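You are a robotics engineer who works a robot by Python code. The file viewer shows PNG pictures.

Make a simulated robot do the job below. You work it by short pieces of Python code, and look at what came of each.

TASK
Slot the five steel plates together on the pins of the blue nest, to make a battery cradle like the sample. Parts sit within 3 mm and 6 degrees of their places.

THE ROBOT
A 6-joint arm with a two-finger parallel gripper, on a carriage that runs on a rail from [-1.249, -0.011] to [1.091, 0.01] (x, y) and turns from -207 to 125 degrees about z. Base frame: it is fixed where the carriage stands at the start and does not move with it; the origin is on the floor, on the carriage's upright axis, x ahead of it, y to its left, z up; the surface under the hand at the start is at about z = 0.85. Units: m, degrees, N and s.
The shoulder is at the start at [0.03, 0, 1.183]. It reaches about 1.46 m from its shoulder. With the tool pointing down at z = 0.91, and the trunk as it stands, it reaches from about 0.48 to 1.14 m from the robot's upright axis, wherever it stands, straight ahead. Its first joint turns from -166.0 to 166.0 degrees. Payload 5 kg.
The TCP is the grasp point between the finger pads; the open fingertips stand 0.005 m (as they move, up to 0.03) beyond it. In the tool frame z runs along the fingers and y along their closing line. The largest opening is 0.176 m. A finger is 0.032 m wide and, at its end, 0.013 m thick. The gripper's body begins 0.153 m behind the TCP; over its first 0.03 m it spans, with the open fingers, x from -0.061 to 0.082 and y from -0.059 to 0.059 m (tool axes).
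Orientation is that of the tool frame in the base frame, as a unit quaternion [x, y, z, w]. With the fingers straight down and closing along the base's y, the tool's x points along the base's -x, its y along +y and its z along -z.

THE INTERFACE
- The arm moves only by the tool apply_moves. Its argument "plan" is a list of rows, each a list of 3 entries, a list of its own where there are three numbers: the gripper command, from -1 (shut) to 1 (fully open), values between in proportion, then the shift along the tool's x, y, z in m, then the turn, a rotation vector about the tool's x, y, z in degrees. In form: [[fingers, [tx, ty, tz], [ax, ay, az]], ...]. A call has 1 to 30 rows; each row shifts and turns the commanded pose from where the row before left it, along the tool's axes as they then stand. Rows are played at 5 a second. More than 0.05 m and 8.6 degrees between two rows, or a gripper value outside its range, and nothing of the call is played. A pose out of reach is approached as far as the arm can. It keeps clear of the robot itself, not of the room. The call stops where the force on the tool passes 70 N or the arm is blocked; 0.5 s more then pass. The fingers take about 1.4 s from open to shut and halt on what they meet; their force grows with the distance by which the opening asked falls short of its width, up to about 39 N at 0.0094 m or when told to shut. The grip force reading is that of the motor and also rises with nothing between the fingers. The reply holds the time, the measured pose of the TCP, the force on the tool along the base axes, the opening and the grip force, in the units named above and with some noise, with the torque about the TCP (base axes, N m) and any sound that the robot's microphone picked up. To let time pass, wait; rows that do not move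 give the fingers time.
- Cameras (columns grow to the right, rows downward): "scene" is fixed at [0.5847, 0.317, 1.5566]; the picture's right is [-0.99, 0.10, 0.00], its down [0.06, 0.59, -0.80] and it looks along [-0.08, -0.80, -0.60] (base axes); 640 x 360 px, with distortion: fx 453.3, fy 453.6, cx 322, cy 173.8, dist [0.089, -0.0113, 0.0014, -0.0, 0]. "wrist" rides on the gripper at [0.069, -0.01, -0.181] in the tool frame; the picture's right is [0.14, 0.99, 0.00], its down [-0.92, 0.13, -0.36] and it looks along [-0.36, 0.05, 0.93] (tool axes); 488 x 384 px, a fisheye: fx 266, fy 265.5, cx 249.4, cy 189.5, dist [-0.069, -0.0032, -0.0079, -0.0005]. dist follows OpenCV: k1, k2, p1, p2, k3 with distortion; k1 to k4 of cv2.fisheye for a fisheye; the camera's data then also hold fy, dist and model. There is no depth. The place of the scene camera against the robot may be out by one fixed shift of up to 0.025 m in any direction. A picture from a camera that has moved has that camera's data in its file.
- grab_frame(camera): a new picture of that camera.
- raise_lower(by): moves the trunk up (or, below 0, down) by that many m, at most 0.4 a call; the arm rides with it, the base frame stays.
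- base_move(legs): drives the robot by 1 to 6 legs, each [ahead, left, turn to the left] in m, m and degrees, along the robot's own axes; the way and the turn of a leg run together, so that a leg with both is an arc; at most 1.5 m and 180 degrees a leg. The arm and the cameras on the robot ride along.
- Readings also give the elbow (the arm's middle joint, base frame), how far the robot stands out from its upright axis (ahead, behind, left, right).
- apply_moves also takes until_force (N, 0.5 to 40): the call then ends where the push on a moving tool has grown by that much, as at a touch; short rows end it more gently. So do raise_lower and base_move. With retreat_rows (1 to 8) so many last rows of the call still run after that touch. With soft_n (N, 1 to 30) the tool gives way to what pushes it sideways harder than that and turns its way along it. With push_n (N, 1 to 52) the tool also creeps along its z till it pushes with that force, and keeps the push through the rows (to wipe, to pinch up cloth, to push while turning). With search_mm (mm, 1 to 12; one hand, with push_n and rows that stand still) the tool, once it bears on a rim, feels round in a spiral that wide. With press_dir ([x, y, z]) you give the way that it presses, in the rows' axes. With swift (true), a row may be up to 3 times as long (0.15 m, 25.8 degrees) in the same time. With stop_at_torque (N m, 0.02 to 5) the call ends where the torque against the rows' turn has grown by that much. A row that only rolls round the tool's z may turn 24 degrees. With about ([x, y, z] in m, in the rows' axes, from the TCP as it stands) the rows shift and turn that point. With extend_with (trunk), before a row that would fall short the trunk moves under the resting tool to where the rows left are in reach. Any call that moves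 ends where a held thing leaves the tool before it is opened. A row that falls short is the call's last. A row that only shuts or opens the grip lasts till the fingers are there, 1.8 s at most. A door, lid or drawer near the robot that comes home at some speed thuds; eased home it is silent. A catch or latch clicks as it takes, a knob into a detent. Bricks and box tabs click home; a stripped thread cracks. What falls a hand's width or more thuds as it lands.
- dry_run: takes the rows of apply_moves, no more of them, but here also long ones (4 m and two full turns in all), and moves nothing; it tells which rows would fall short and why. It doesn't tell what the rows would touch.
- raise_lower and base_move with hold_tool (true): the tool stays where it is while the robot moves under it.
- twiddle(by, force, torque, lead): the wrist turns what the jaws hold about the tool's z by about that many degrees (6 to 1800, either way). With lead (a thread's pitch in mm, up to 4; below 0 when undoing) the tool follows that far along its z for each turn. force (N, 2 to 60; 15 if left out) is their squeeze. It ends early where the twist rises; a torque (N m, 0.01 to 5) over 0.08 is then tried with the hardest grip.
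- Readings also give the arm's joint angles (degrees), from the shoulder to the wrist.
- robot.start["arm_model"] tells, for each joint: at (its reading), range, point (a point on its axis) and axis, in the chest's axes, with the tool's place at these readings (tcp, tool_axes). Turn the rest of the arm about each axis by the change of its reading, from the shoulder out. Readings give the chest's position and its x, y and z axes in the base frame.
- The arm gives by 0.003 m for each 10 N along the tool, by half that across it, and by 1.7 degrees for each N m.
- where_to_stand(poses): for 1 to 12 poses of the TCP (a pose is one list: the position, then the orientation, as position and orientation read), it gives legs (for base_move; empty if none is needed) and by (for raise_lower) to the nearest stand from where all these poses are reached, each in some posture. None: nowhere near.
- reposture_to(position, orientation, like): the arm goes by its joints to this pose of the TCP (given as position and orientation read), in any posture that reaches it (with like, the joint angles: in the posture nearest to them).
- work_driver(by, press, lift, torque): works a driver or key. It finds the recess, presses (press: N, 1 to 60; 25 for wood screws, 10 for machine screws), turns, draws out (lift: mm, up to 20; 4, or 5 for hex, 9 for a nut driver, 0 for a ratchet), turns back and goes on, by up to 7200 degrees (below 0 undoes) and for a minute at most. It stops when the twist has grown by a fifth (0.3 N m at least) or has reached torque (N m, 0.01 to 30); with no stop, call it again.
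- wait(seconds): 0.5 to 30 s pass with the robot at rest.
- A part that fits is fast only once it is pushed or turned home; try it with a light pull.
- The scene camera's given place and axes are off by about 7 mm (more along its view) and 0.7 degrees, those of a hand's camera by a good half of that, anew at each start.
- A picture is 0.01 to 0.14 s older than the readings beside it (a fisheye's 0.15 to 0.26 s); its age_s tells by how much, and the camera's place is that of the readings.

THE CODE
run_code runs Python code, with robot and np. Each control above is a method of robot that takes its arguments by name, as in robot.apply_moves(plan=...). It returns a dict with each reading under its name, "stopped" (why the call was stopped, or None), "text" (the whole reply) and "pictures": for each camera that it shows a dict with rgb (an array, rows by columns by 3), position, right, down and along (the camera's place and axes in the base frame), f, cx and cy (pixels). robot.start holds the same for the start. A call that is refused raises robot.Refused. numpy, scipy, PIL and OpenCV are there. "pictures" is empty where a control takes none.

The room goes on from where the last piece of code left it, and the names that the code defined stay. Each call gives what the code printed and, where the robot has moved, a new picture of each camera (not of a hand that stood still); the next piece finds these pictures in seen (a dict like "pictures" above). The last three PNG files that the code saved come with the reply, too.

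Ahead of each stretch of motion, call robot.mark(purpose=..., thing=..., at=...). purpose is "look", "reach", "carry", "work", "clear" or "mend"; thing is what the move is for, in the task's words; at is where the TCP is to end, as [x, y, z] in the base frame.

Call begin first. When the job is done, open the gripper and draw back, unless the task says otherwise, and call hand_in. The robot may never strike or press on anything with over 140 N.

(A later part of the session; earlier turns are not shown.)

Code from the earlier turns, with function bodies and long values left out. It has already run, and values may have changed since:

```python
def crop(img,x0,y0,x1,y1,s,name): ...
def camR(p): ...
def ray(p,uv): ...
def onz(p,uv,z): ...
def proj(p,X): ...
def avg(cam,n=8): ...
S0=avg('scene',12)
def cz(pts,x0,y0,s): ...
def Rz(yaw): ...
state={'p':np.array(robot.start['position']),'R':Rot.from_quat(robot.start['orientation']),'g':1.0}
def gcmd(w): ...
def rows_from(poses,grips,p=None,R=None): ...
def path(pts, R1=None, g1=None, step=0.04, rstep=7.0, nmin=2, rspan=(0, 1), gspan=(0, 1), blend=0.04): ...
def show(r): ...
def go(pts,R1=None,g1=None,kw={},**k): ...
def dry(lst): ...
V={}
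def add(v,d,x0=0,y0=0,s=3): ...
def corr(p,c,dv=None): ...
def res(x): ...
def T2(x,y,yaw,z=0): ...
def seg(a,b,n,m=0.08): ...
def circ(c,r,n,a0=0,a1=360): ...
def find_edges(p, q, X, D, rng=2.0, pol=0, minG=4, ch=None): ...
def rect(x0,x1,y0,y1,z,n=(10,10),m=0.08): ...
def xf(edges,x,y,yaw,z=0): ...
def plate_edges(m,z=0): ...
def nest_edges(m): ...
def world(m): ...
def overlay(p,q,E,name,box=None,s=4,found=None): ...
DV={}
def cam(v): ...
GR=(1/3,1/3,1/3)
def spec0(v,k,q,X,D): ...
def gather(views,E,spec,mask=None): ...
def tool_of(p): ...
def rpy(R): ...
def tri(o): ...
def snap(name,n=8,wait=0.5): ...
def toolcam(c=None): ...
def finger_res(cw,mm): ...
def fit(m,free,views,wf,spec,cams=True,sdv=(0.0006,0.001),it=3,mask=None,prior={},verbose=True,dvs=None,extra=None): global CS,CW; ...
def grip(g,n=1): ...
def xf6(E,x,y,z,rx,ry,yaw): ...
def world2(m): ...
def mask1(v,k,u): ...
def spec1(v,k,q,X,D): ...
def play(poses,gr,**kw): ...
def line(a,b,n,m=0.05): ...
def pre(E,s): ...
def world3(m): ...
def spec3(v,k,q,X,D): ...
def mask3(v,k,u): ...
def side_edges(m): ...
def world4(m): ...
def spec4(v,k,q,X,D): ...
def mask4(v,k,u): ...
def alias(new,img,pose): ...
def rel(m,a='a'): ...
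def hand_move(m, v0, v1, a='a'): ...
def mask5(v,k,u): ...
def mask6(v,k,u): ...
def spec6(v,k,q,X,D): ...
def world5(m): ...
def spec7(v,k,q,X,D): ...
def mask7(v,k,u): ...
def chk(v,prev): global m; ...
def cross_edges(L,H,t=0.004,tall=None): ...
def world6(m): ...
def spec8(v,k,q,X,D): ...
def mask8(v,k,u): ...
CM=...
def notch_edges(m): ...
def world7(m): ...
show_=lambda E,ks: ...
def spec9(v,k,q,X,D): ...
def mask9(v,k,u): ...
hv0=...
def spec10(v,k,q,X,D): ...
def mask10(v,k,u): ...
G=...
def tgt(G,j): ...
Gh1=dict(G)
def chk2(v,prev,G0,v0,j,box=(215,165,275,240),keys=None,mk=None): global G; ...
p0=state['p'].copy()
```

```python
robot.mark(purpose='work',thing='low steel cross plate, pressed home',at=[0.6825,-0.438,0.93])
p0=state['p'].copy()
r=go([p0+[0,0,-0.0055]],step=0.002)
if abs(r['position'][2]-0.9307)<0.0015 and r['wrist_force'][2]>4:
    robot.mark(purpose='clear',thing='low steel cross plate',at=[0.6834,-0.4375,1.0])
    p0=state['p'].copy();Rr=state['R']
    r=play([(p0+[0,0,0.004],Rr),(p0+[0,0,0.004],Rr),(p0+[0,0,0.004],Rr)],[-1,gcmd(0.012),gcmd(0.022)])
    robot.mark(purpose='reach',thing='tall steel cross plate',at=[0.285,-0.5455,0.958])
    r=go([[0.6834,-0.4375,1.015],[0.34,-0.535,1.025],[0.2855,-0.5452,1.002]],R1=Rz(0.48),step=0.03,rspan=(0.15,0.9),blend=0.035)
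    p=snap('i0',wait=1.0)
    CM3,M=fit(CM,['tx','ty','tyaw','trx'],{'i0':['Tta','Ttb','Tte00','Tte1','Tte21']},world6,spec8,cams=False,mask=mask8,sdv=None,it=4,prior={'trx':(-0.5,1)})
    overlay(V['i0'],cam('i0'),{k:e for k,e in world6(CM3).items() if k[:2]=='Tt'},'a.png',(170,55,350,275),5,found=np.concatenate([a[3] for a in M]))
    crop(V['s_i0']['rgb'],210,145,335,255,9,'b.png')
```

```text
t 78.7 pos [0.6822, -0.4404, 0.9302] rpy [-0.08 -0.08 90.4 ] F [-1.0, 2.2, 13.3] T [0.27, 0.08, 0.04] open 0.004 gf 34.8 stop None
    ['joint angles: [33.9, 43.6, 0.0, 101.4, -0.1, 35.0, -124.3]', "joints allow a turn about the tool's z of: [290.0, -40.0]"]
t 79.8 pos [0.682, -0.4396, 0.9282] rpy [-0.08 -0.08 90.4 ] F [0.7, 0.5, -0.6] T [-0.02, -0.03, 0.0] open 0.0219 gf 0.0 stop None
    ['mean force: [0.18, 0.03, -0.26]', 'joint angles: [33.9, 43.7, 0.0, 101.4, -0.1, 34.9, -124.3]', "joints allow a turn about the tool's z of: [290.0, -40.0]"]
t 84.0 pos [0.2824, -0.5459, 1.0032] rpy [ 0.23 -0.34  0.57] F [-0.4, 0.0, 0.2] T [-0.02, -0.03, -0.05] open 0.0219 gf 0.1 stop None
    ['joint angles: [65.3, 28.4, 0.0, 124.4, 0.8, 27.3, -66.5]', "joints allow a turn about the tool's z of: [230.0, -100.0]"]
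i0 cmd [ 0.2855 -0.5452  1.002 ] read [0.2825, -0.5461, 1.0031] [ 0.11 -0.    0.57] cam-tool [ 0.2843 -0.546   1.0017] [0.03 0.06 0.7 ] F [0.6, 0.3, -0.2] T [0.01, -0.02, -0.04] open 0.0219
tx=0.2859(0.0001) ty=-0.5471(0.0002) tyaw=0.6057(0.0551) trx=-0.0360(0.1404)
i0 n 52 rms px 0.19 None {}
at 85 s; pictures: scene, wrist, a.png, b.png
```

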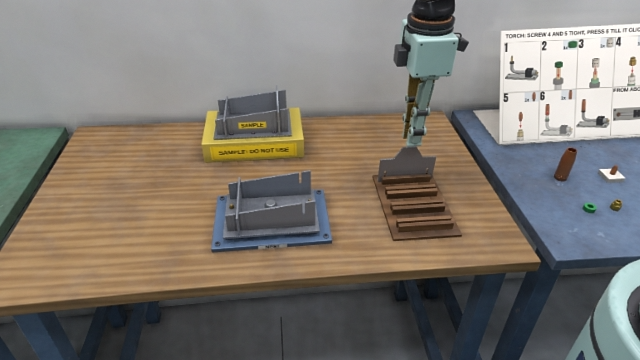

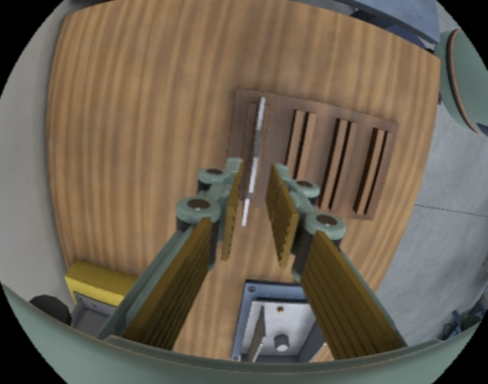

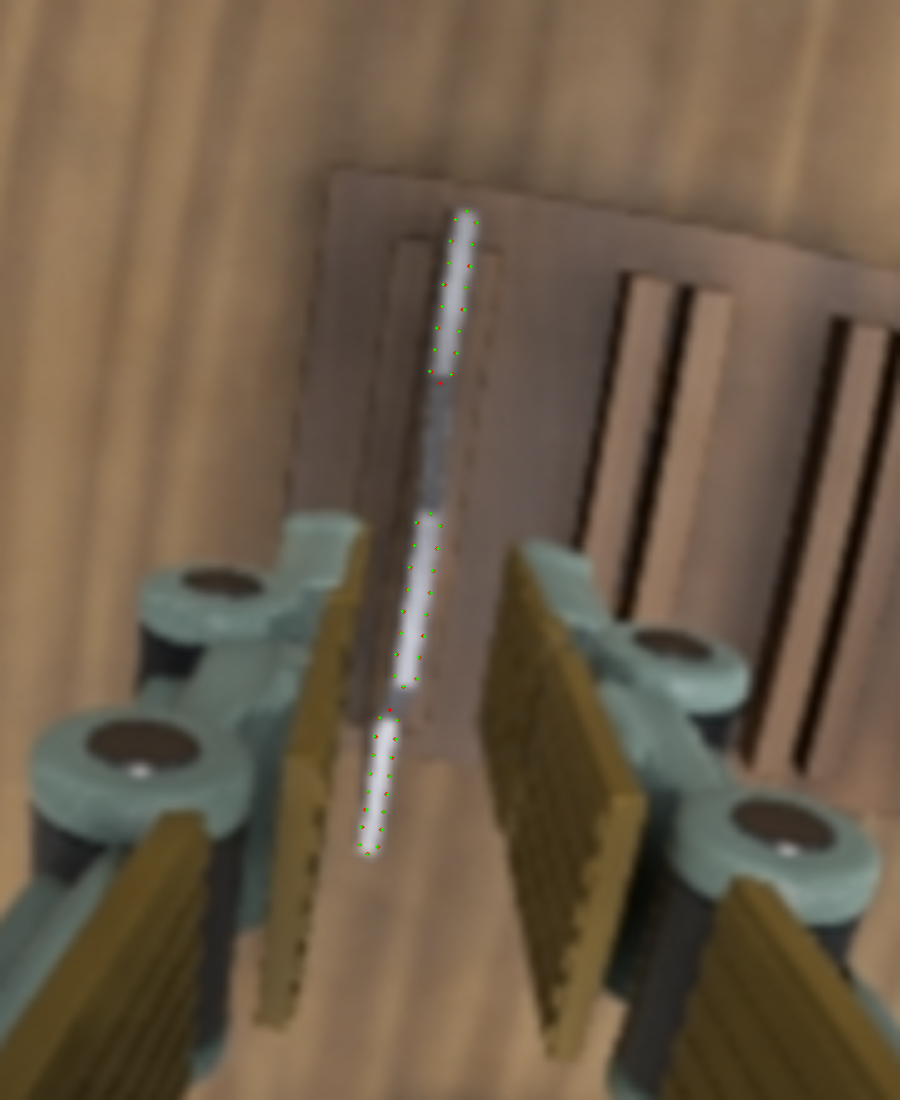

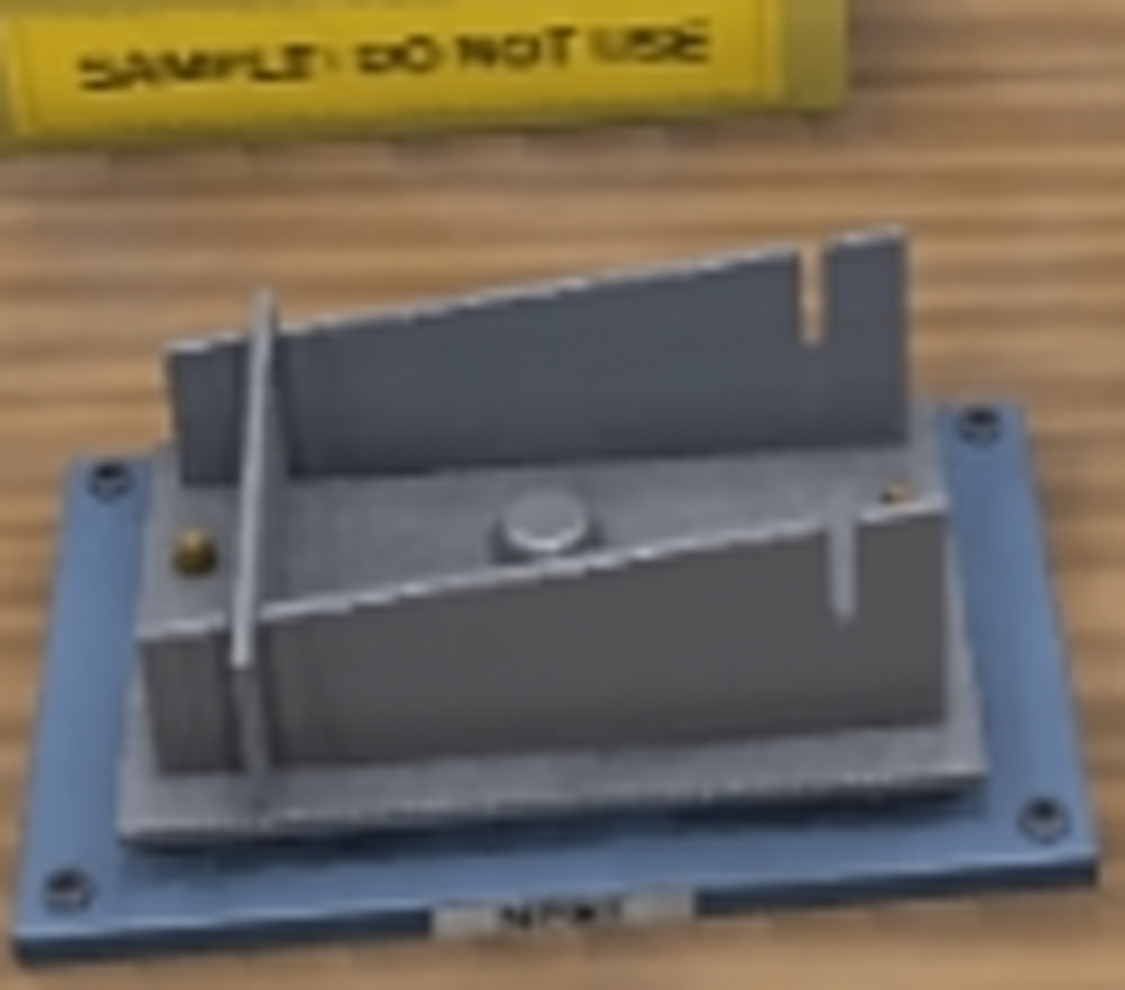

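```python
r=go([[0.2865,-0.5467,0.954]],R1=Rz(0.5),g1=gcmd(0.016),step=0.016)
r=grip(-1)
p=snap('i1')
crop(p['rgb'],160,20,360,320,4,'b.png')
DV['i1']=np.zeros(6)
Ci,M=fit(dict(CM3),['tx','ty','tyaw'],{'i1':['Tta0','Ttb0','Tte00']},world6,spec8,cams=False,mask=lambda v,k,u:u[:,1]<158,sdv=None,it=4,prior={'tyaw':(0.5,0.2)})
```

```text
t 86.7 pos [0.2868, -0.5487, 0.9531] rpy [-0.12 -0.11  0.57] F [0.0, 0.4, 0.3] T [-0.04, 0.0, 0.03] open 0.0171 gf 0.2 stop None
    ['joint angles: [65.0, 32.5, 0.0, 125.5, 0.2, 21.8, -65.8]', "joints allow a turn about the tool's z of: [240.0, -100.0]"]
t 87.3 pos [0.2868, -0.5484, 0.9529] rpy [-0.   -0.11  0.57] F [0.5, 0.3, 0.5] T [0.08, 0.01, -0.02] open 0.0039 gf 34.7 stop None
    ['mean force: [-0.06, 0.24, 0.3]', 'joint angles: [65.0, 32.6, 0.0, 125.4, 0.3, 21.9, -65.9]', "joints allow a turn about the tool's z of: [240.0, -100.0]"]
i1 cmd [ 0.2865 -0.5467  0.954 ] read [0.2867, -0.5484, 0.953] [ 0.11 -0.12  0.57] cam-tool [ 0.2859 -0.5469  0.9529] [ 0.   -0.14  0.45] F [-0.9, 1.0, 0.2] T [0.02, 0.11, -0.03] open 0.0039
tx=0.2859(0.0002) ty=-0.5473(0.0002) tyaw=0.4296(0.1696)
i1 n 17 rms px 0.17 [0. 0. 0. 0. 0. 0.] {}
at 88 s; pictures: scene, wrist, b.png
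```

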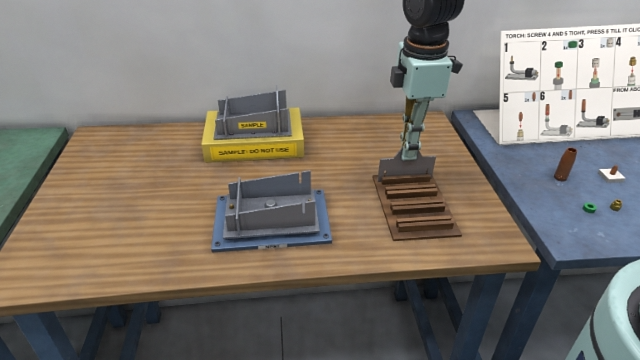

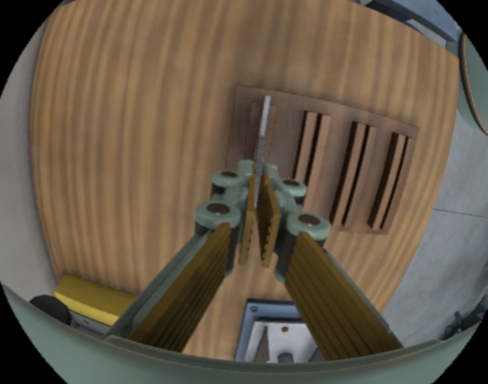

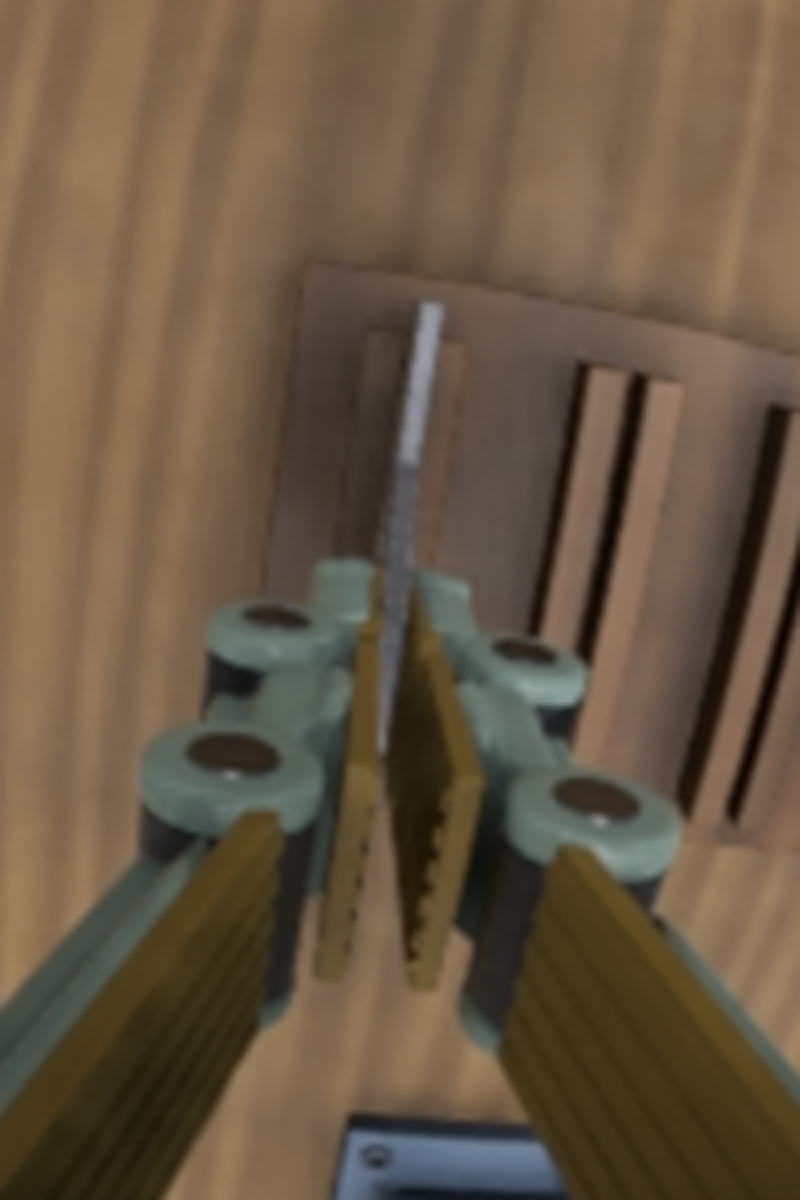

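```python
robot.mark(purpose='carry',thing='tall steel cross plate into the notches at the high end of the side plates',at=[0.547,-0.4385,0.972])
r=go([[0.2865,-0.5467,1.04],[0.45,-0.475,1.082],[0.5477,-0.4377,1.082],[0.5477,-0.4377,1.046]],R1=Rz(90.45),step=0.022,rspan=(0.14,0.82),blend=0.03)
p=snap('j1',wait=1.0)
Gi=dict(Gh1,tall=1,ax=Ci['tx'],ay=Ci['ty'],az=0.9245-Gh1['TH'],arx=0,ary=0,ayaw=Ci['tyaw'])
DV['j1']=np.zeros(6);G=hand_move(Gi,'i1','j1')
overlay(V['j1'],cam('j1'),show_(world7(G),['po','no','Ft','Fba','Nt','Nna','Nba','At','Aba']),'a.png',(100,65,330,255),5)
overlay(V['s_j1'],cam('s_j1'),show_(world7(G),['Fnb','Nnb','At','Abb','Aeb1','Aea1']),'b.png',(270,135,340,240),10)
```

```text
t 92.2 pos [0.5472, -0.4403, 1.0477] rpy [-0.08  0.24 90.4 ] F [0.1, 0.0, -3.2] T [-0.01, -0.01, 0.01] open 0.0039 gf 34.8 stop None
    ['joint angles: [40.3, 29.4, 0.0, 113.4, 0.0, 37.0, -130.7]', "joints allow a turn about the tool's z of: [300.0, -40.0]"]
j1 cmd [ 0.5477 -0.4377  1.046 ] read [0.5472, -0.4404, 1.0476] [ 0.08  0.24 90.41] cam-tool [ 0.5466 -0.4396  1.047 ] [-0.21  0.11 90.34] F [0.8, -0.7, -3.2] T [-0.01, -0.02, 0.0] open 0.0039
at 93 s; pictures: scene, wrist, a.png, b.png
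```

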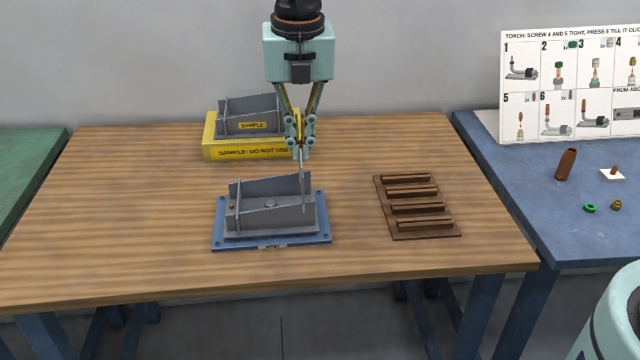

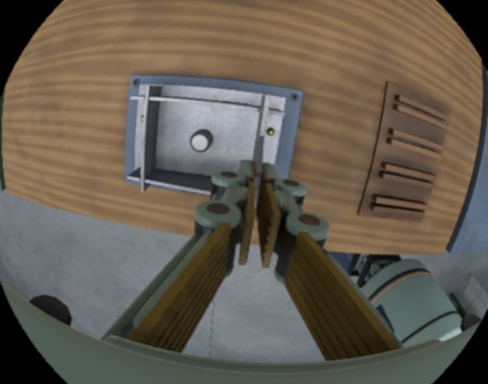

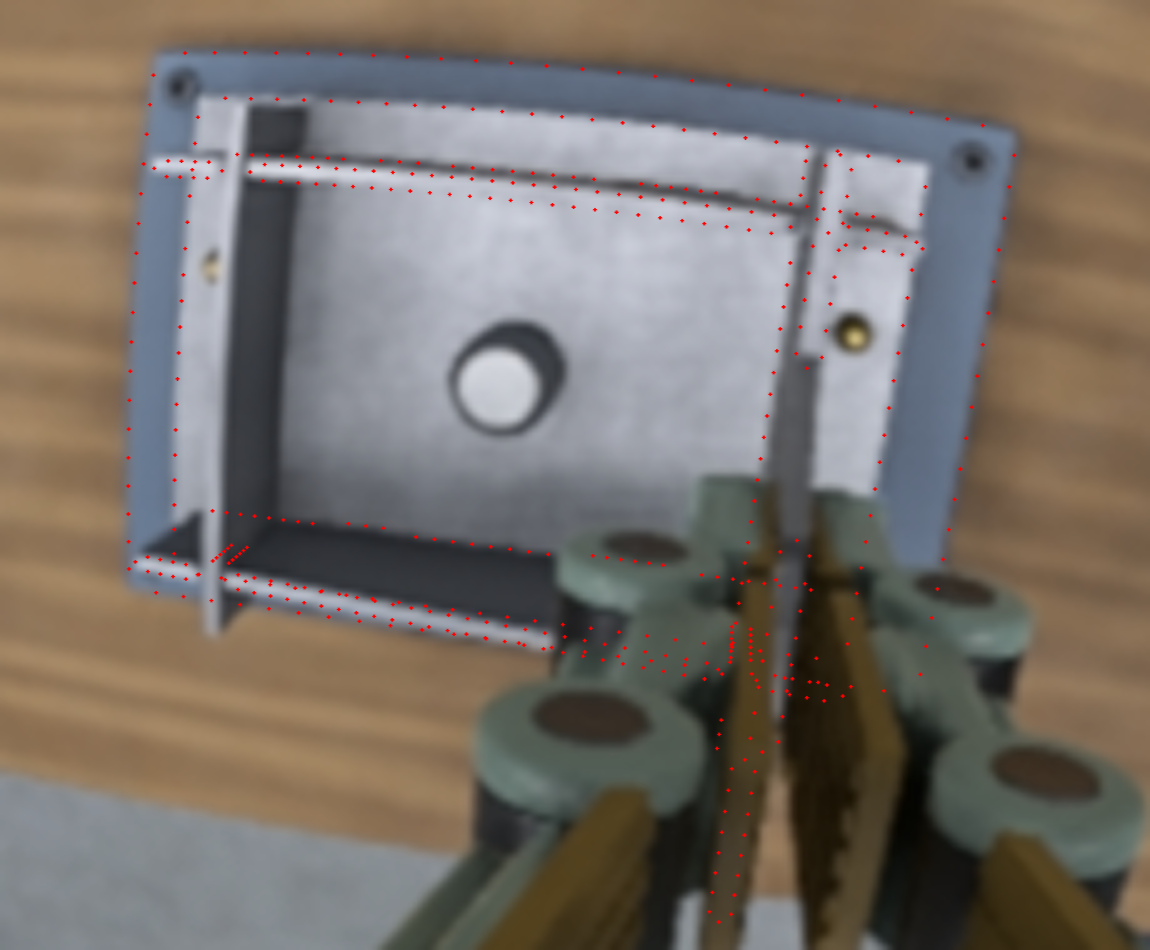

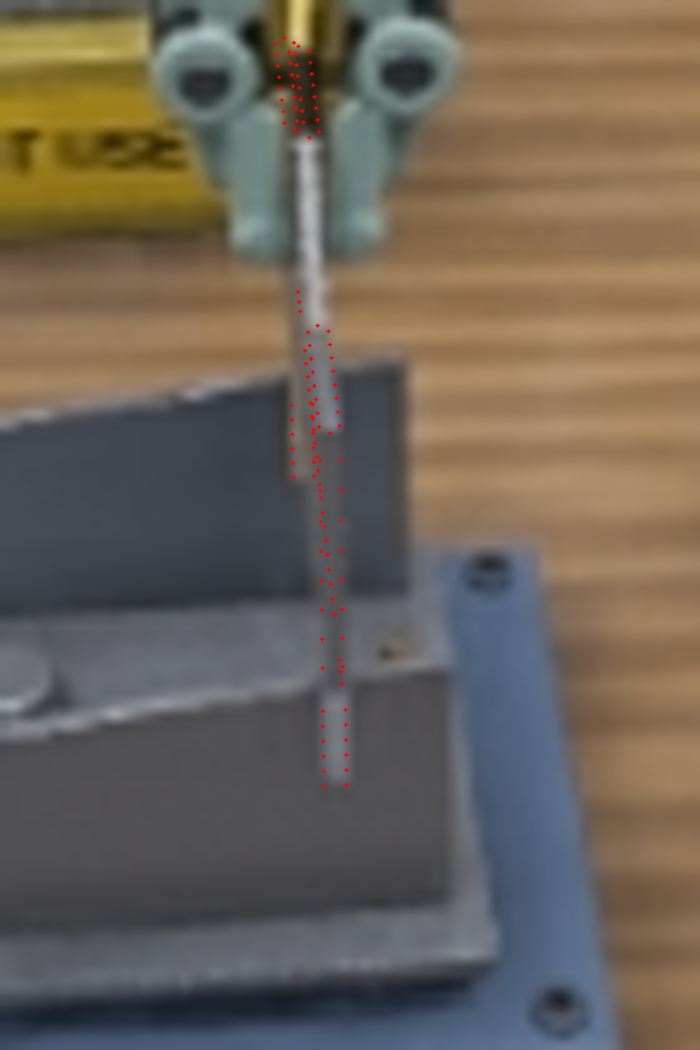

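```python
def mask11(v,k,u):
    x,y=u.T
    if v.startswith('s_'):
        if k[0]=='A': return y>0
        return x>245
    if k[0]=='A': return (y<134)&((y<104)|(y>116)|(v.endswith('x')))
    xl=proj(cam(v),[[0.682,-0.49,0.923],[0.682,-0.49,0.875],[0.682,-0.387,0.923]])[:,0]
    if k[0]=='N': return (x<205)&(x>xl[2]+10)
    if k[0]=='F': return ((x<255)&(x>xl[0]+4))|(x>272)
    if k=='po0': return ((x<258)&(x>xl[1]+6))|(x>272)
    if k in('po1','no1'): return ((y<165)&(y>104))|(y<92)
    if k in('po3','no3'): return (y<158)&((y<106)|(y>120))
    return y>0
kj=['po0','po1','po3','no0','no1','no3','Fta1','Nta1','Ntb1']
Gj,M=fit(Gi,['Fy','Ny','Frx','Nrx','Fx','Nx'],{'j1':kj,'s_i0':['Fnb0','Nnb0','Feb','Neb','Ftb1','Ntb1','Nbb2','Nbb0','Fbb0','Fbb2']},world7,spec9,cams=False,mask=mask11,sdv=(0.002,0.002),it=4,
   prior={'Fy':(-0.052,0.0003),'Ny':(0.052,0.0003),'Frx':(0,0.3),'Nrx':(0,0.3)})
G=hand_move(Gj,'i1','j1');alias('j1x','i1','j1')
print('held (from grip)',rel(G)([[-0.052,0,0],[0.052,0,0]])*1000)
def spec11(v,k,q,X,D):
    if v.startswith('s_') and k[0]=='A':
        if k[1]=='t': return dict(pol=-1,ch=(0,0,1),minG=6,rng=1.2)
        if k[1:3]=='eb': return dict(pol=0,ch=GR,minG=3,rng=1.2)
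    return spec9(v,k,q,X,D)
G,M2=fit(G,['ax','ay','arx','ayaw'],{'j1':['Ata0','Aba0','Aba1'],'j1x':['Ate00','Ata0','Atb0'],'s_j1':['Ata2','Atb2','Aeb1']},world7,spec11,cams=False,mask=mask11,sdv=None,it=4,prior={'arx':(0,0.3),'ayaw':(90.3,0.2)})
print('held',rel(G)([[-0.052,0,0],[0.052,0,0]])*1000,'\ntarget',tgt(G,1)*1000)
Gj1=dict(G)
overlay(V['j1'],cam('j1'),show_(world7(G),['Ft','At','Aba']),'a.png',(235,85,295,145),15,found=np.concatenate([a[3] for a in M+M2 if a[0]=='j1']))
overlay(V['s_j1'],cam('s_j1'),show_(world7(G),['Nnb','At','Aeb1','Aea1']),'b.png',(285,160,320,220),16,found=np.concatenate([a[3] for a in M2 if a[0]=='s_j1']))
```

```text
Fy=-0.0521(0.0002) Ny=0.0516(0.0002) Frx=-0.2452(0.1762) Nrx=0.3716(0.1718) Fx=-0.0005(0.0001) Nx=-0.0005(0.0001)
j1 n 139 rms px 0.21 [ 0.0003 -0.0006 -0.0018  0.0038  0.0005  0.0016] {}
s_i0 n 124 rms px 0.15 None {}
held (from grip) [[-66.9971 -52.4684  75.5293]
 [-67.0266  51.5315  75.4587]]
ax=0.5464(0.0001) ay=-0.4396(0.0002) arx=0.5418(0.0885) ayaw=90.4432(0.0599)
j1 n 12 rms px 0.14 [ 0.0003 -0.0006 -0.0018  0.0038  0.0005  0.0016] {}
j1x n 15 rms px 0.17 [ 0.0003 -0.0006 -0.0018  0.0038  0.0005  0.0016] {}
s_j1 n 24 rms px 0.33 None {}
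held [[-67.8979 -52.5066  75.5293]
 [-67.9956  51.4934  75.4587]] 
target [[-68.4596 -51.9133  64.7728]
 [-68.4857  51.3814  65.719 ]]
at 93 s; pictures: a.png, b.png
```

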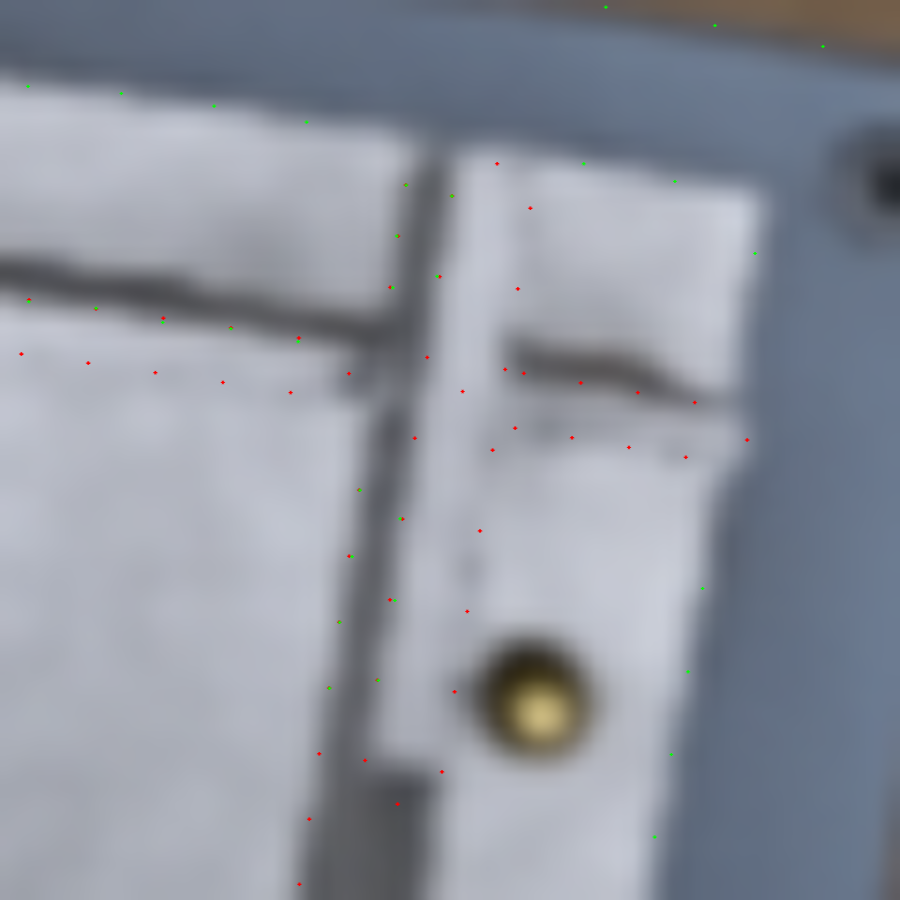

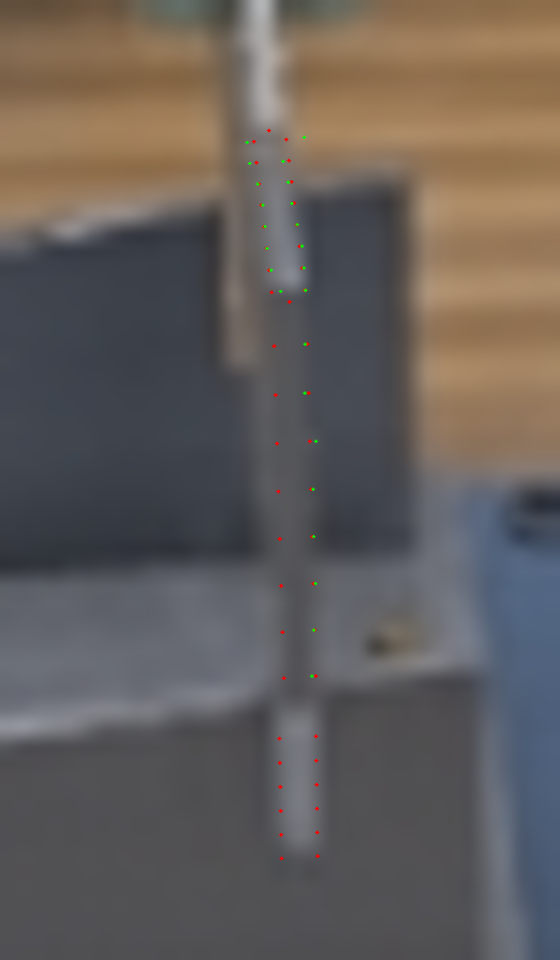

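```python
p0=state['p'].copy()
r=go([p0+[-0.0005,0.0002,-0.004],p0+[-0.0005,0.0002,-0.081]],step=0.0045,blend=0.001,kw=dict(until_force=7))
p=snap('j2')
def chk3(v,prev):
    global G
    DV[v]=DV[prev].copy()
    fit(Gj1,[],{v:kj},world7,spec9,cams=False,mask=mask11,sdv=(0.002,0.002),it=4)
    G=hand_move(Gj1,'j1',v)
    print('held',rel(G)([[-0.052,0,0],[0.052,0,0]])*1000,'\ntarget',tgt(G,1)*1000,G['arx'],G['ary'],G['ayaw'])
    overlay(V[v],cam(v),show_(world7(G),['po','Ft','Nt','At']),'a.png',(70,55,340,255),4)
    overlay(V['s_'+v],cam('s_'+v),show_(world7(G),['At','Aeb1','Aea1']),'b.png',(215,150,335,250),9)
chk3('j2','j1')
```

```text
t 97.6 pos [0.5477, -0.4395, 0.9729] rpy [ 0.    0.16 90.4 ] F [-0.3, 0.2, -2.0] T [-0.25, 0.01, 0.0] open 0.0039 gf 34.6 stop stopped in row 19: the force on the tool changed by as much as was asked; the commanded pose now lies on the row's line, as far along as the tool got
    ['joint angles: [40.3, 34.5, 0.0, 115.8, 0.0, 29.5, -130.8]', "joints allow a turn about the tool's z of: [300.0, -40.0]", "stopped in row 19: the force on the tool changed by as much as was asked; the commanded pose now lies on the row's line, as far along as the tool got"]
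j2 cmd [ 0.5472 -0.4375  0.9729] read [0.5478, -0.4395, 0.9729] [-0.08  0.08 90.49] cam-tool [ 0.5452 -0.4395  0.9723] [-0.2   0.04 90.37] F [0.2, 1.8, -2.7] T [-0.3, 0.04, 0.0] open 0.0039

j2 n 138 rms px 0.28 [ 0.0002  0.0005 -0.0006  0.0033 -0.001   0.0021] {'po0': 0.36}
held [[-69.0135 -51.288    1.8974]
 [-69.214   52.7118   1.9031]] 
target [[-68.4596 -51.9133  64.7728]
 [-68.4857  51.3814  65.719 ]] 0.4538070282115009 -0.0031630785956414716 90.49983166462856
at 98 s; pictures: scene, wrist, a.png, b.png
```

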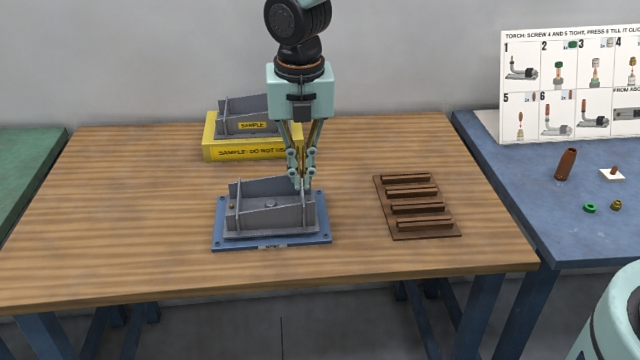

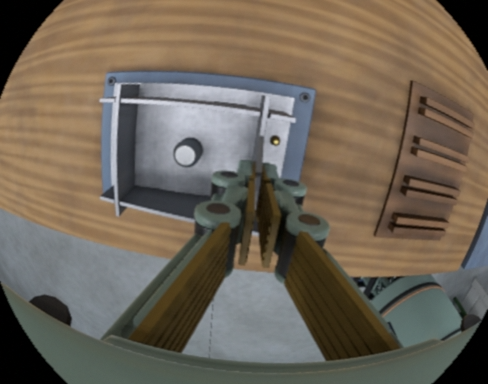

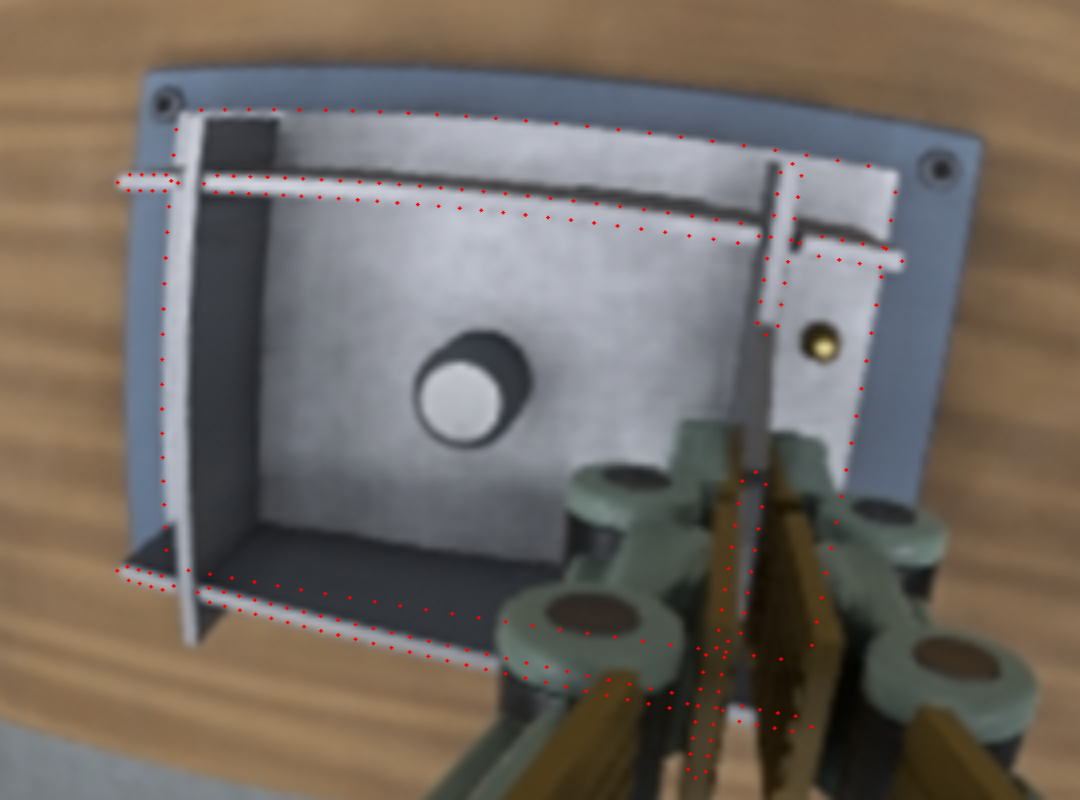

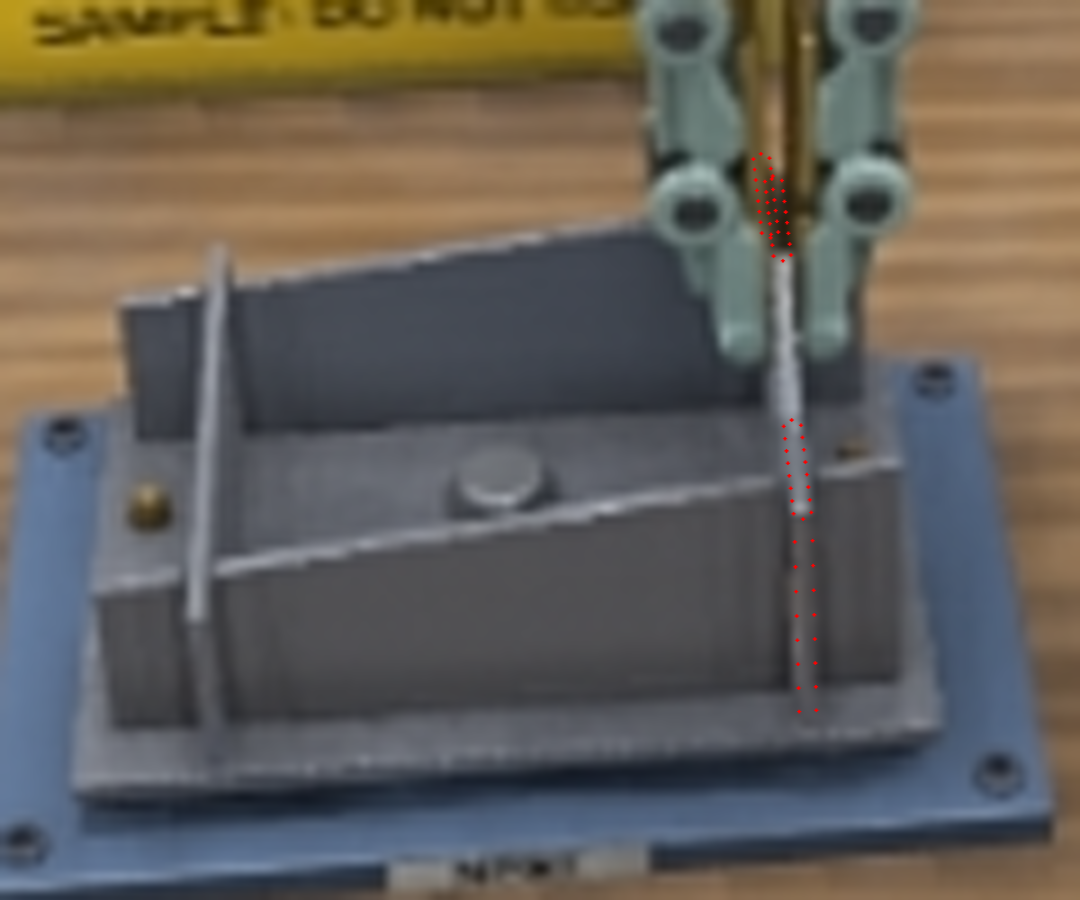

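```python
robot.mark(purpose='work',thing='tall steel cross plate, pressed home',at=[0.547,-0.4385,0.972])
p0=state['p'].copy()
r=go([p0+[0,0,-0.0055]],step=0.002)
if abs(r['position'][2]-0.9729)<0.002 and r['wrist_force'][2]>4:
    robot.mark(purpose='clear',thing='battery cradle',at=[0.547,-0.4375,1.1])
    p0=state['p'].copy();Rr=state['R']
    r=play([(p0+[0,0,0.004],Rr),(p0+[0,0,0.004],Rr),(p0+[0,0,0.004],Rr)],[-1,gcmd(0.012),gcmd(0.025)])
    r=go([[0.5472,-0.4375,1.11]],g1=gcmd(0.176),step=0.02,gspan=(0.25,1))
    p=snap('k1',wait=1.0)
    crop(p['rgb'],120,60,320,200,6,'a.png');crop(V['s_k1']['rgb'],195,75,345,255,6,'b.png')
```

```text
t 99.4 pos [0.5476, -0.4396, 0.9726] rpy [-0.16  0.32 90.4 ] F [-0.6, 4.3, 11.2] T [0.24, 0.03, 0.05] open 0.0039 gf 34.7 stop None
    ['joint angles: [40.4, 34.6, 0.0, 115.9, -0.1, 29.2, -130.7]', "joints allow a turn about the tool's z of: [300.0, -40.0]"]
t 100.6 pos [0.5468, -0.4407, 0.9719] rpy [-0.24 -0.24 90.49] F [-0.2, 0.0, 0.3] T [-0.02, 0.02, 0.0] open 0.0246 gf 0.0 stop None
    ['mean force: [0.05, -0.55, -0.31]', 'joint angles: [40.6, 34.7, 0.0, 115.8, 0.6, 29.5, -131.5]', "joints allow a turn about the tool's z of: [300.0, -40.0]"]
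t 102.7 pos [0.547, -0.4404, 1.1099] rpy [ 0.    0.16 90.32] F [0.4, 0.1, -0.2] T [0.01, -0.01, -0.01] open 0.1758 gf 0.2 stop None
    ['joint angles: [40.4, 25.3, 0.0, 110.6, -0.2, 43.9, -130.6]', "joints allow a turn about the tool's z of: [300.0, -40.0]"]
k1 cmd [ 0.5472 -0.4375  1.11  ] read [0.547, -0.4394, 1.1118] [ 0.    0.16 90.32] cam-tool [ 0.5452 -0.4395  1.1102] [-0.    0.14 90.29] F [-0.2, 0.5, 0.5] T [-0.02, 0.01, 0.01] open 0.1758
at 104 s; pictures: scene, wrist, a.png, b.png
```

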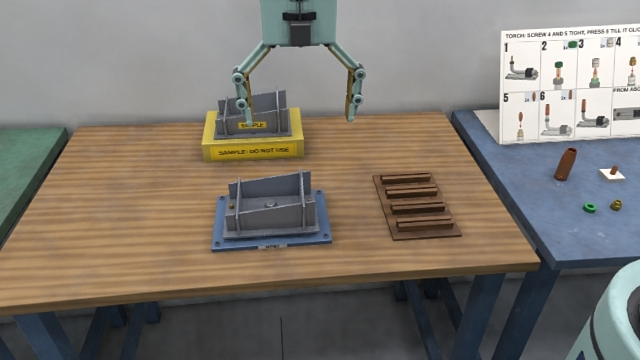

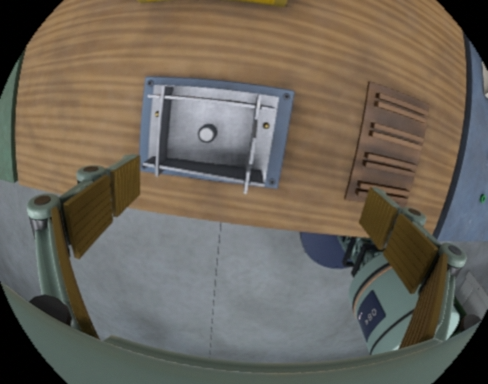

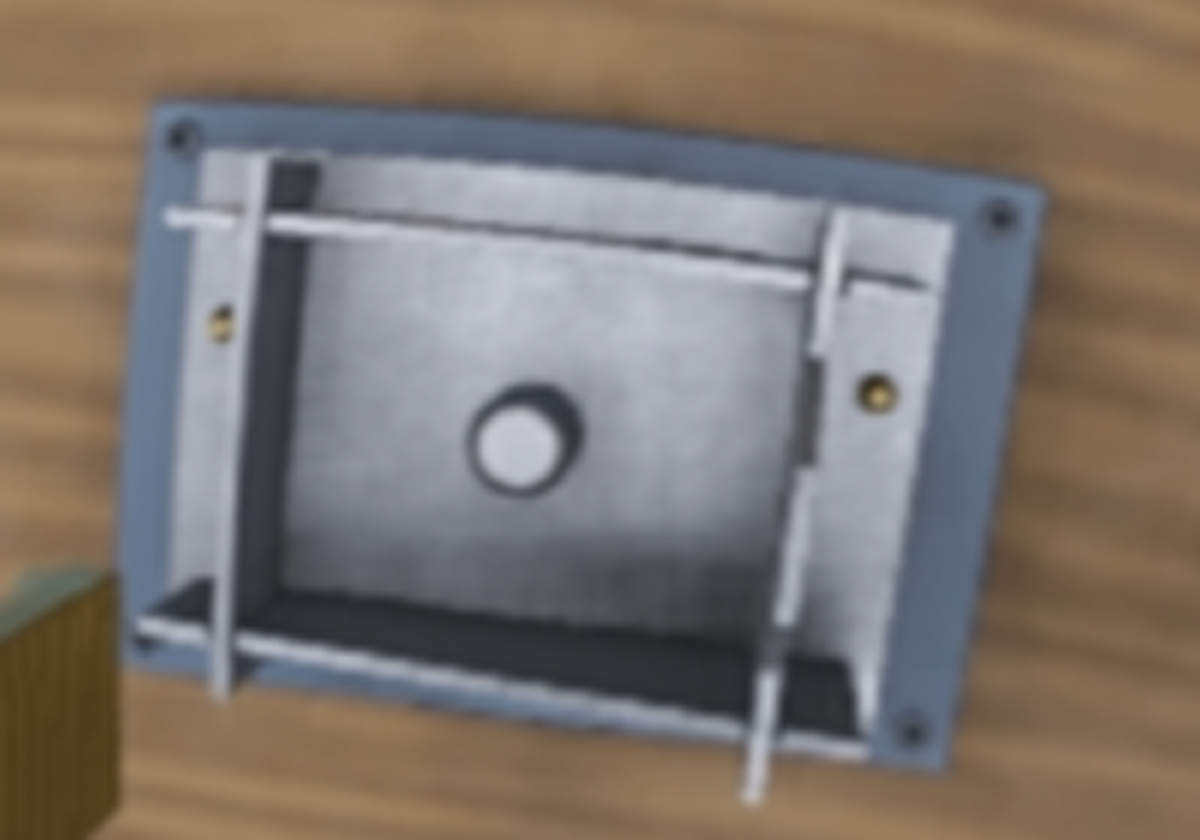

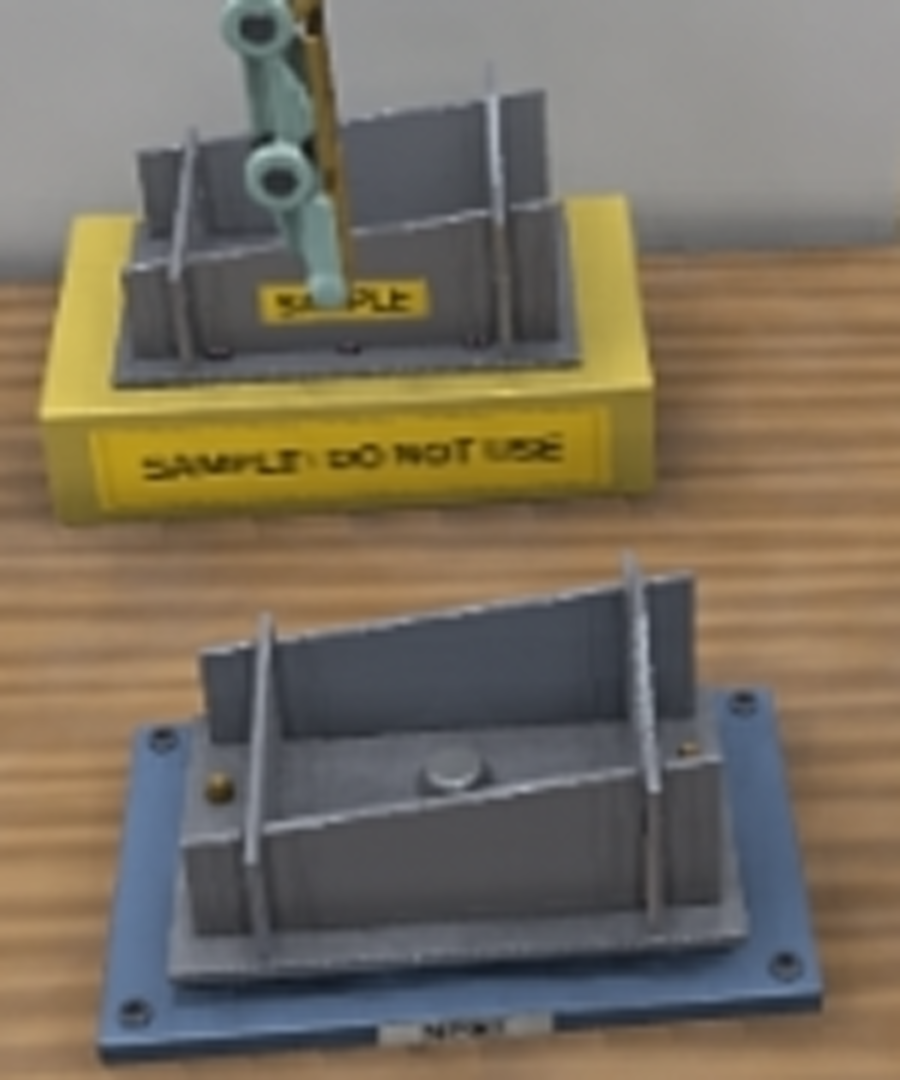

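```python
def world8(m):
    E={k:e for k,e in world7(m).items() if k[0]!='A'};T=T2(m['px'],m['py'],m['pyaw'])
    for s,C in(('L',cross_edges(m['CL'],m['LH'])),('T',cross_edges(m['CL'],m['TH'],tall=(m['w0'],m['w1'],m['TH2'])))):
        E.update(pre(xf6(C,*T([m[s+'x'],m[s+'y'],m['pz']+m[s+'z']]),m[s+'rx'],m[s+'ry'],m['pyaw']+90+m[s+'yaw']),s))
    return E
Z=dict(Gj1,Lx=0.0675,Ly=0,Lz=0.001,Lrx=0,Lry=0,Lyaw=0,Tx=-0.0685,Ty=0,Tz=0.001,Trx=0,Try=0,Tyaw=0)
def spec12(v,k,q,X,D):
    if k[0] in 'LT': return dict(pol=-1,ch=(0,0,1),minG=8,rng=1.5)
    return spec9(v,k,q,X,D)
DV['k1']=np.zeros(6)
fv={'k1':['no0','no1','no3','po0','po3','Fta1','Nta1','Ntb1','Lta','Ltb','Lte','Tta','Ttb','Tte00','Tte1','Tte21'],'s_k1':['Ftb1','Ntb1','Feb','Neb','Nbb2','Fbb2','Lta','Ltb','Lte01','Tta2','Ttb2','Tte21','po1','po2','po3']}
fr=['px','py','pyaw']+[s+k for s in 'FN' for k in('x','y','z','rx')]+[s+k for s in 'LT' for k in('x','y','z','yaw')]+['Trx']
Z,M=fit(Z,fr,fv,world8,spec12,cams=False,sdv=(0.002,0.002),it=3,prior={'Frx':(0,2),'Nrx':(0,2),'Trx':(0,2)})
overlay(V['s_k1'],cam('s_k1'),show_(world8(Z),['Lt','Tt','Ftb','Ntb','Nbb0','Nbb2','Nbb4']),'a.png',(215,155,335,250),9)
crop(np.vstack([S0['rgb'],V['s_k1']['rgb']]),0,0,640,720,1.5,'b.png')
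```

```text
px=0.6142(0.0001) py=-0.4378(0.0001) pyaw=0.2472(0.0666) Fx=-0.0002(0.0002) Fy=-0.0525(0.0004) Fz=0.0008(0.0002) Frx=-0.5261(0.3511) Nx=-0.0006(0.0002) Ny=0.0515(0.0003) Nz=0.0015(0.0002) Nrx=0.3926(0.3026) Lx=0.0677(0.0002) Ly=-0.0015(0.0004) Lz=-0.0004(0.0008) Lyaw=-0.0317(0.0980) Tx=-0.0684(0.0003) Ty=-0.0012(0.0003) Tz=0.0033(0.0006) Tyaw=0.1574(0.0910) Trx=0.2485(0.2108)
k1 n 273 rms px 0.28 [-0.0002  0.0007 -0.0003  0.0012 -0.0012  0.0014] {'Ntb1': -0.43, 'Lte01': -0.84}
s_k1 n 236 rms px 0.27 None {'Lte01': 0.7}
at 104 s; pictures: a.png, b.png
```

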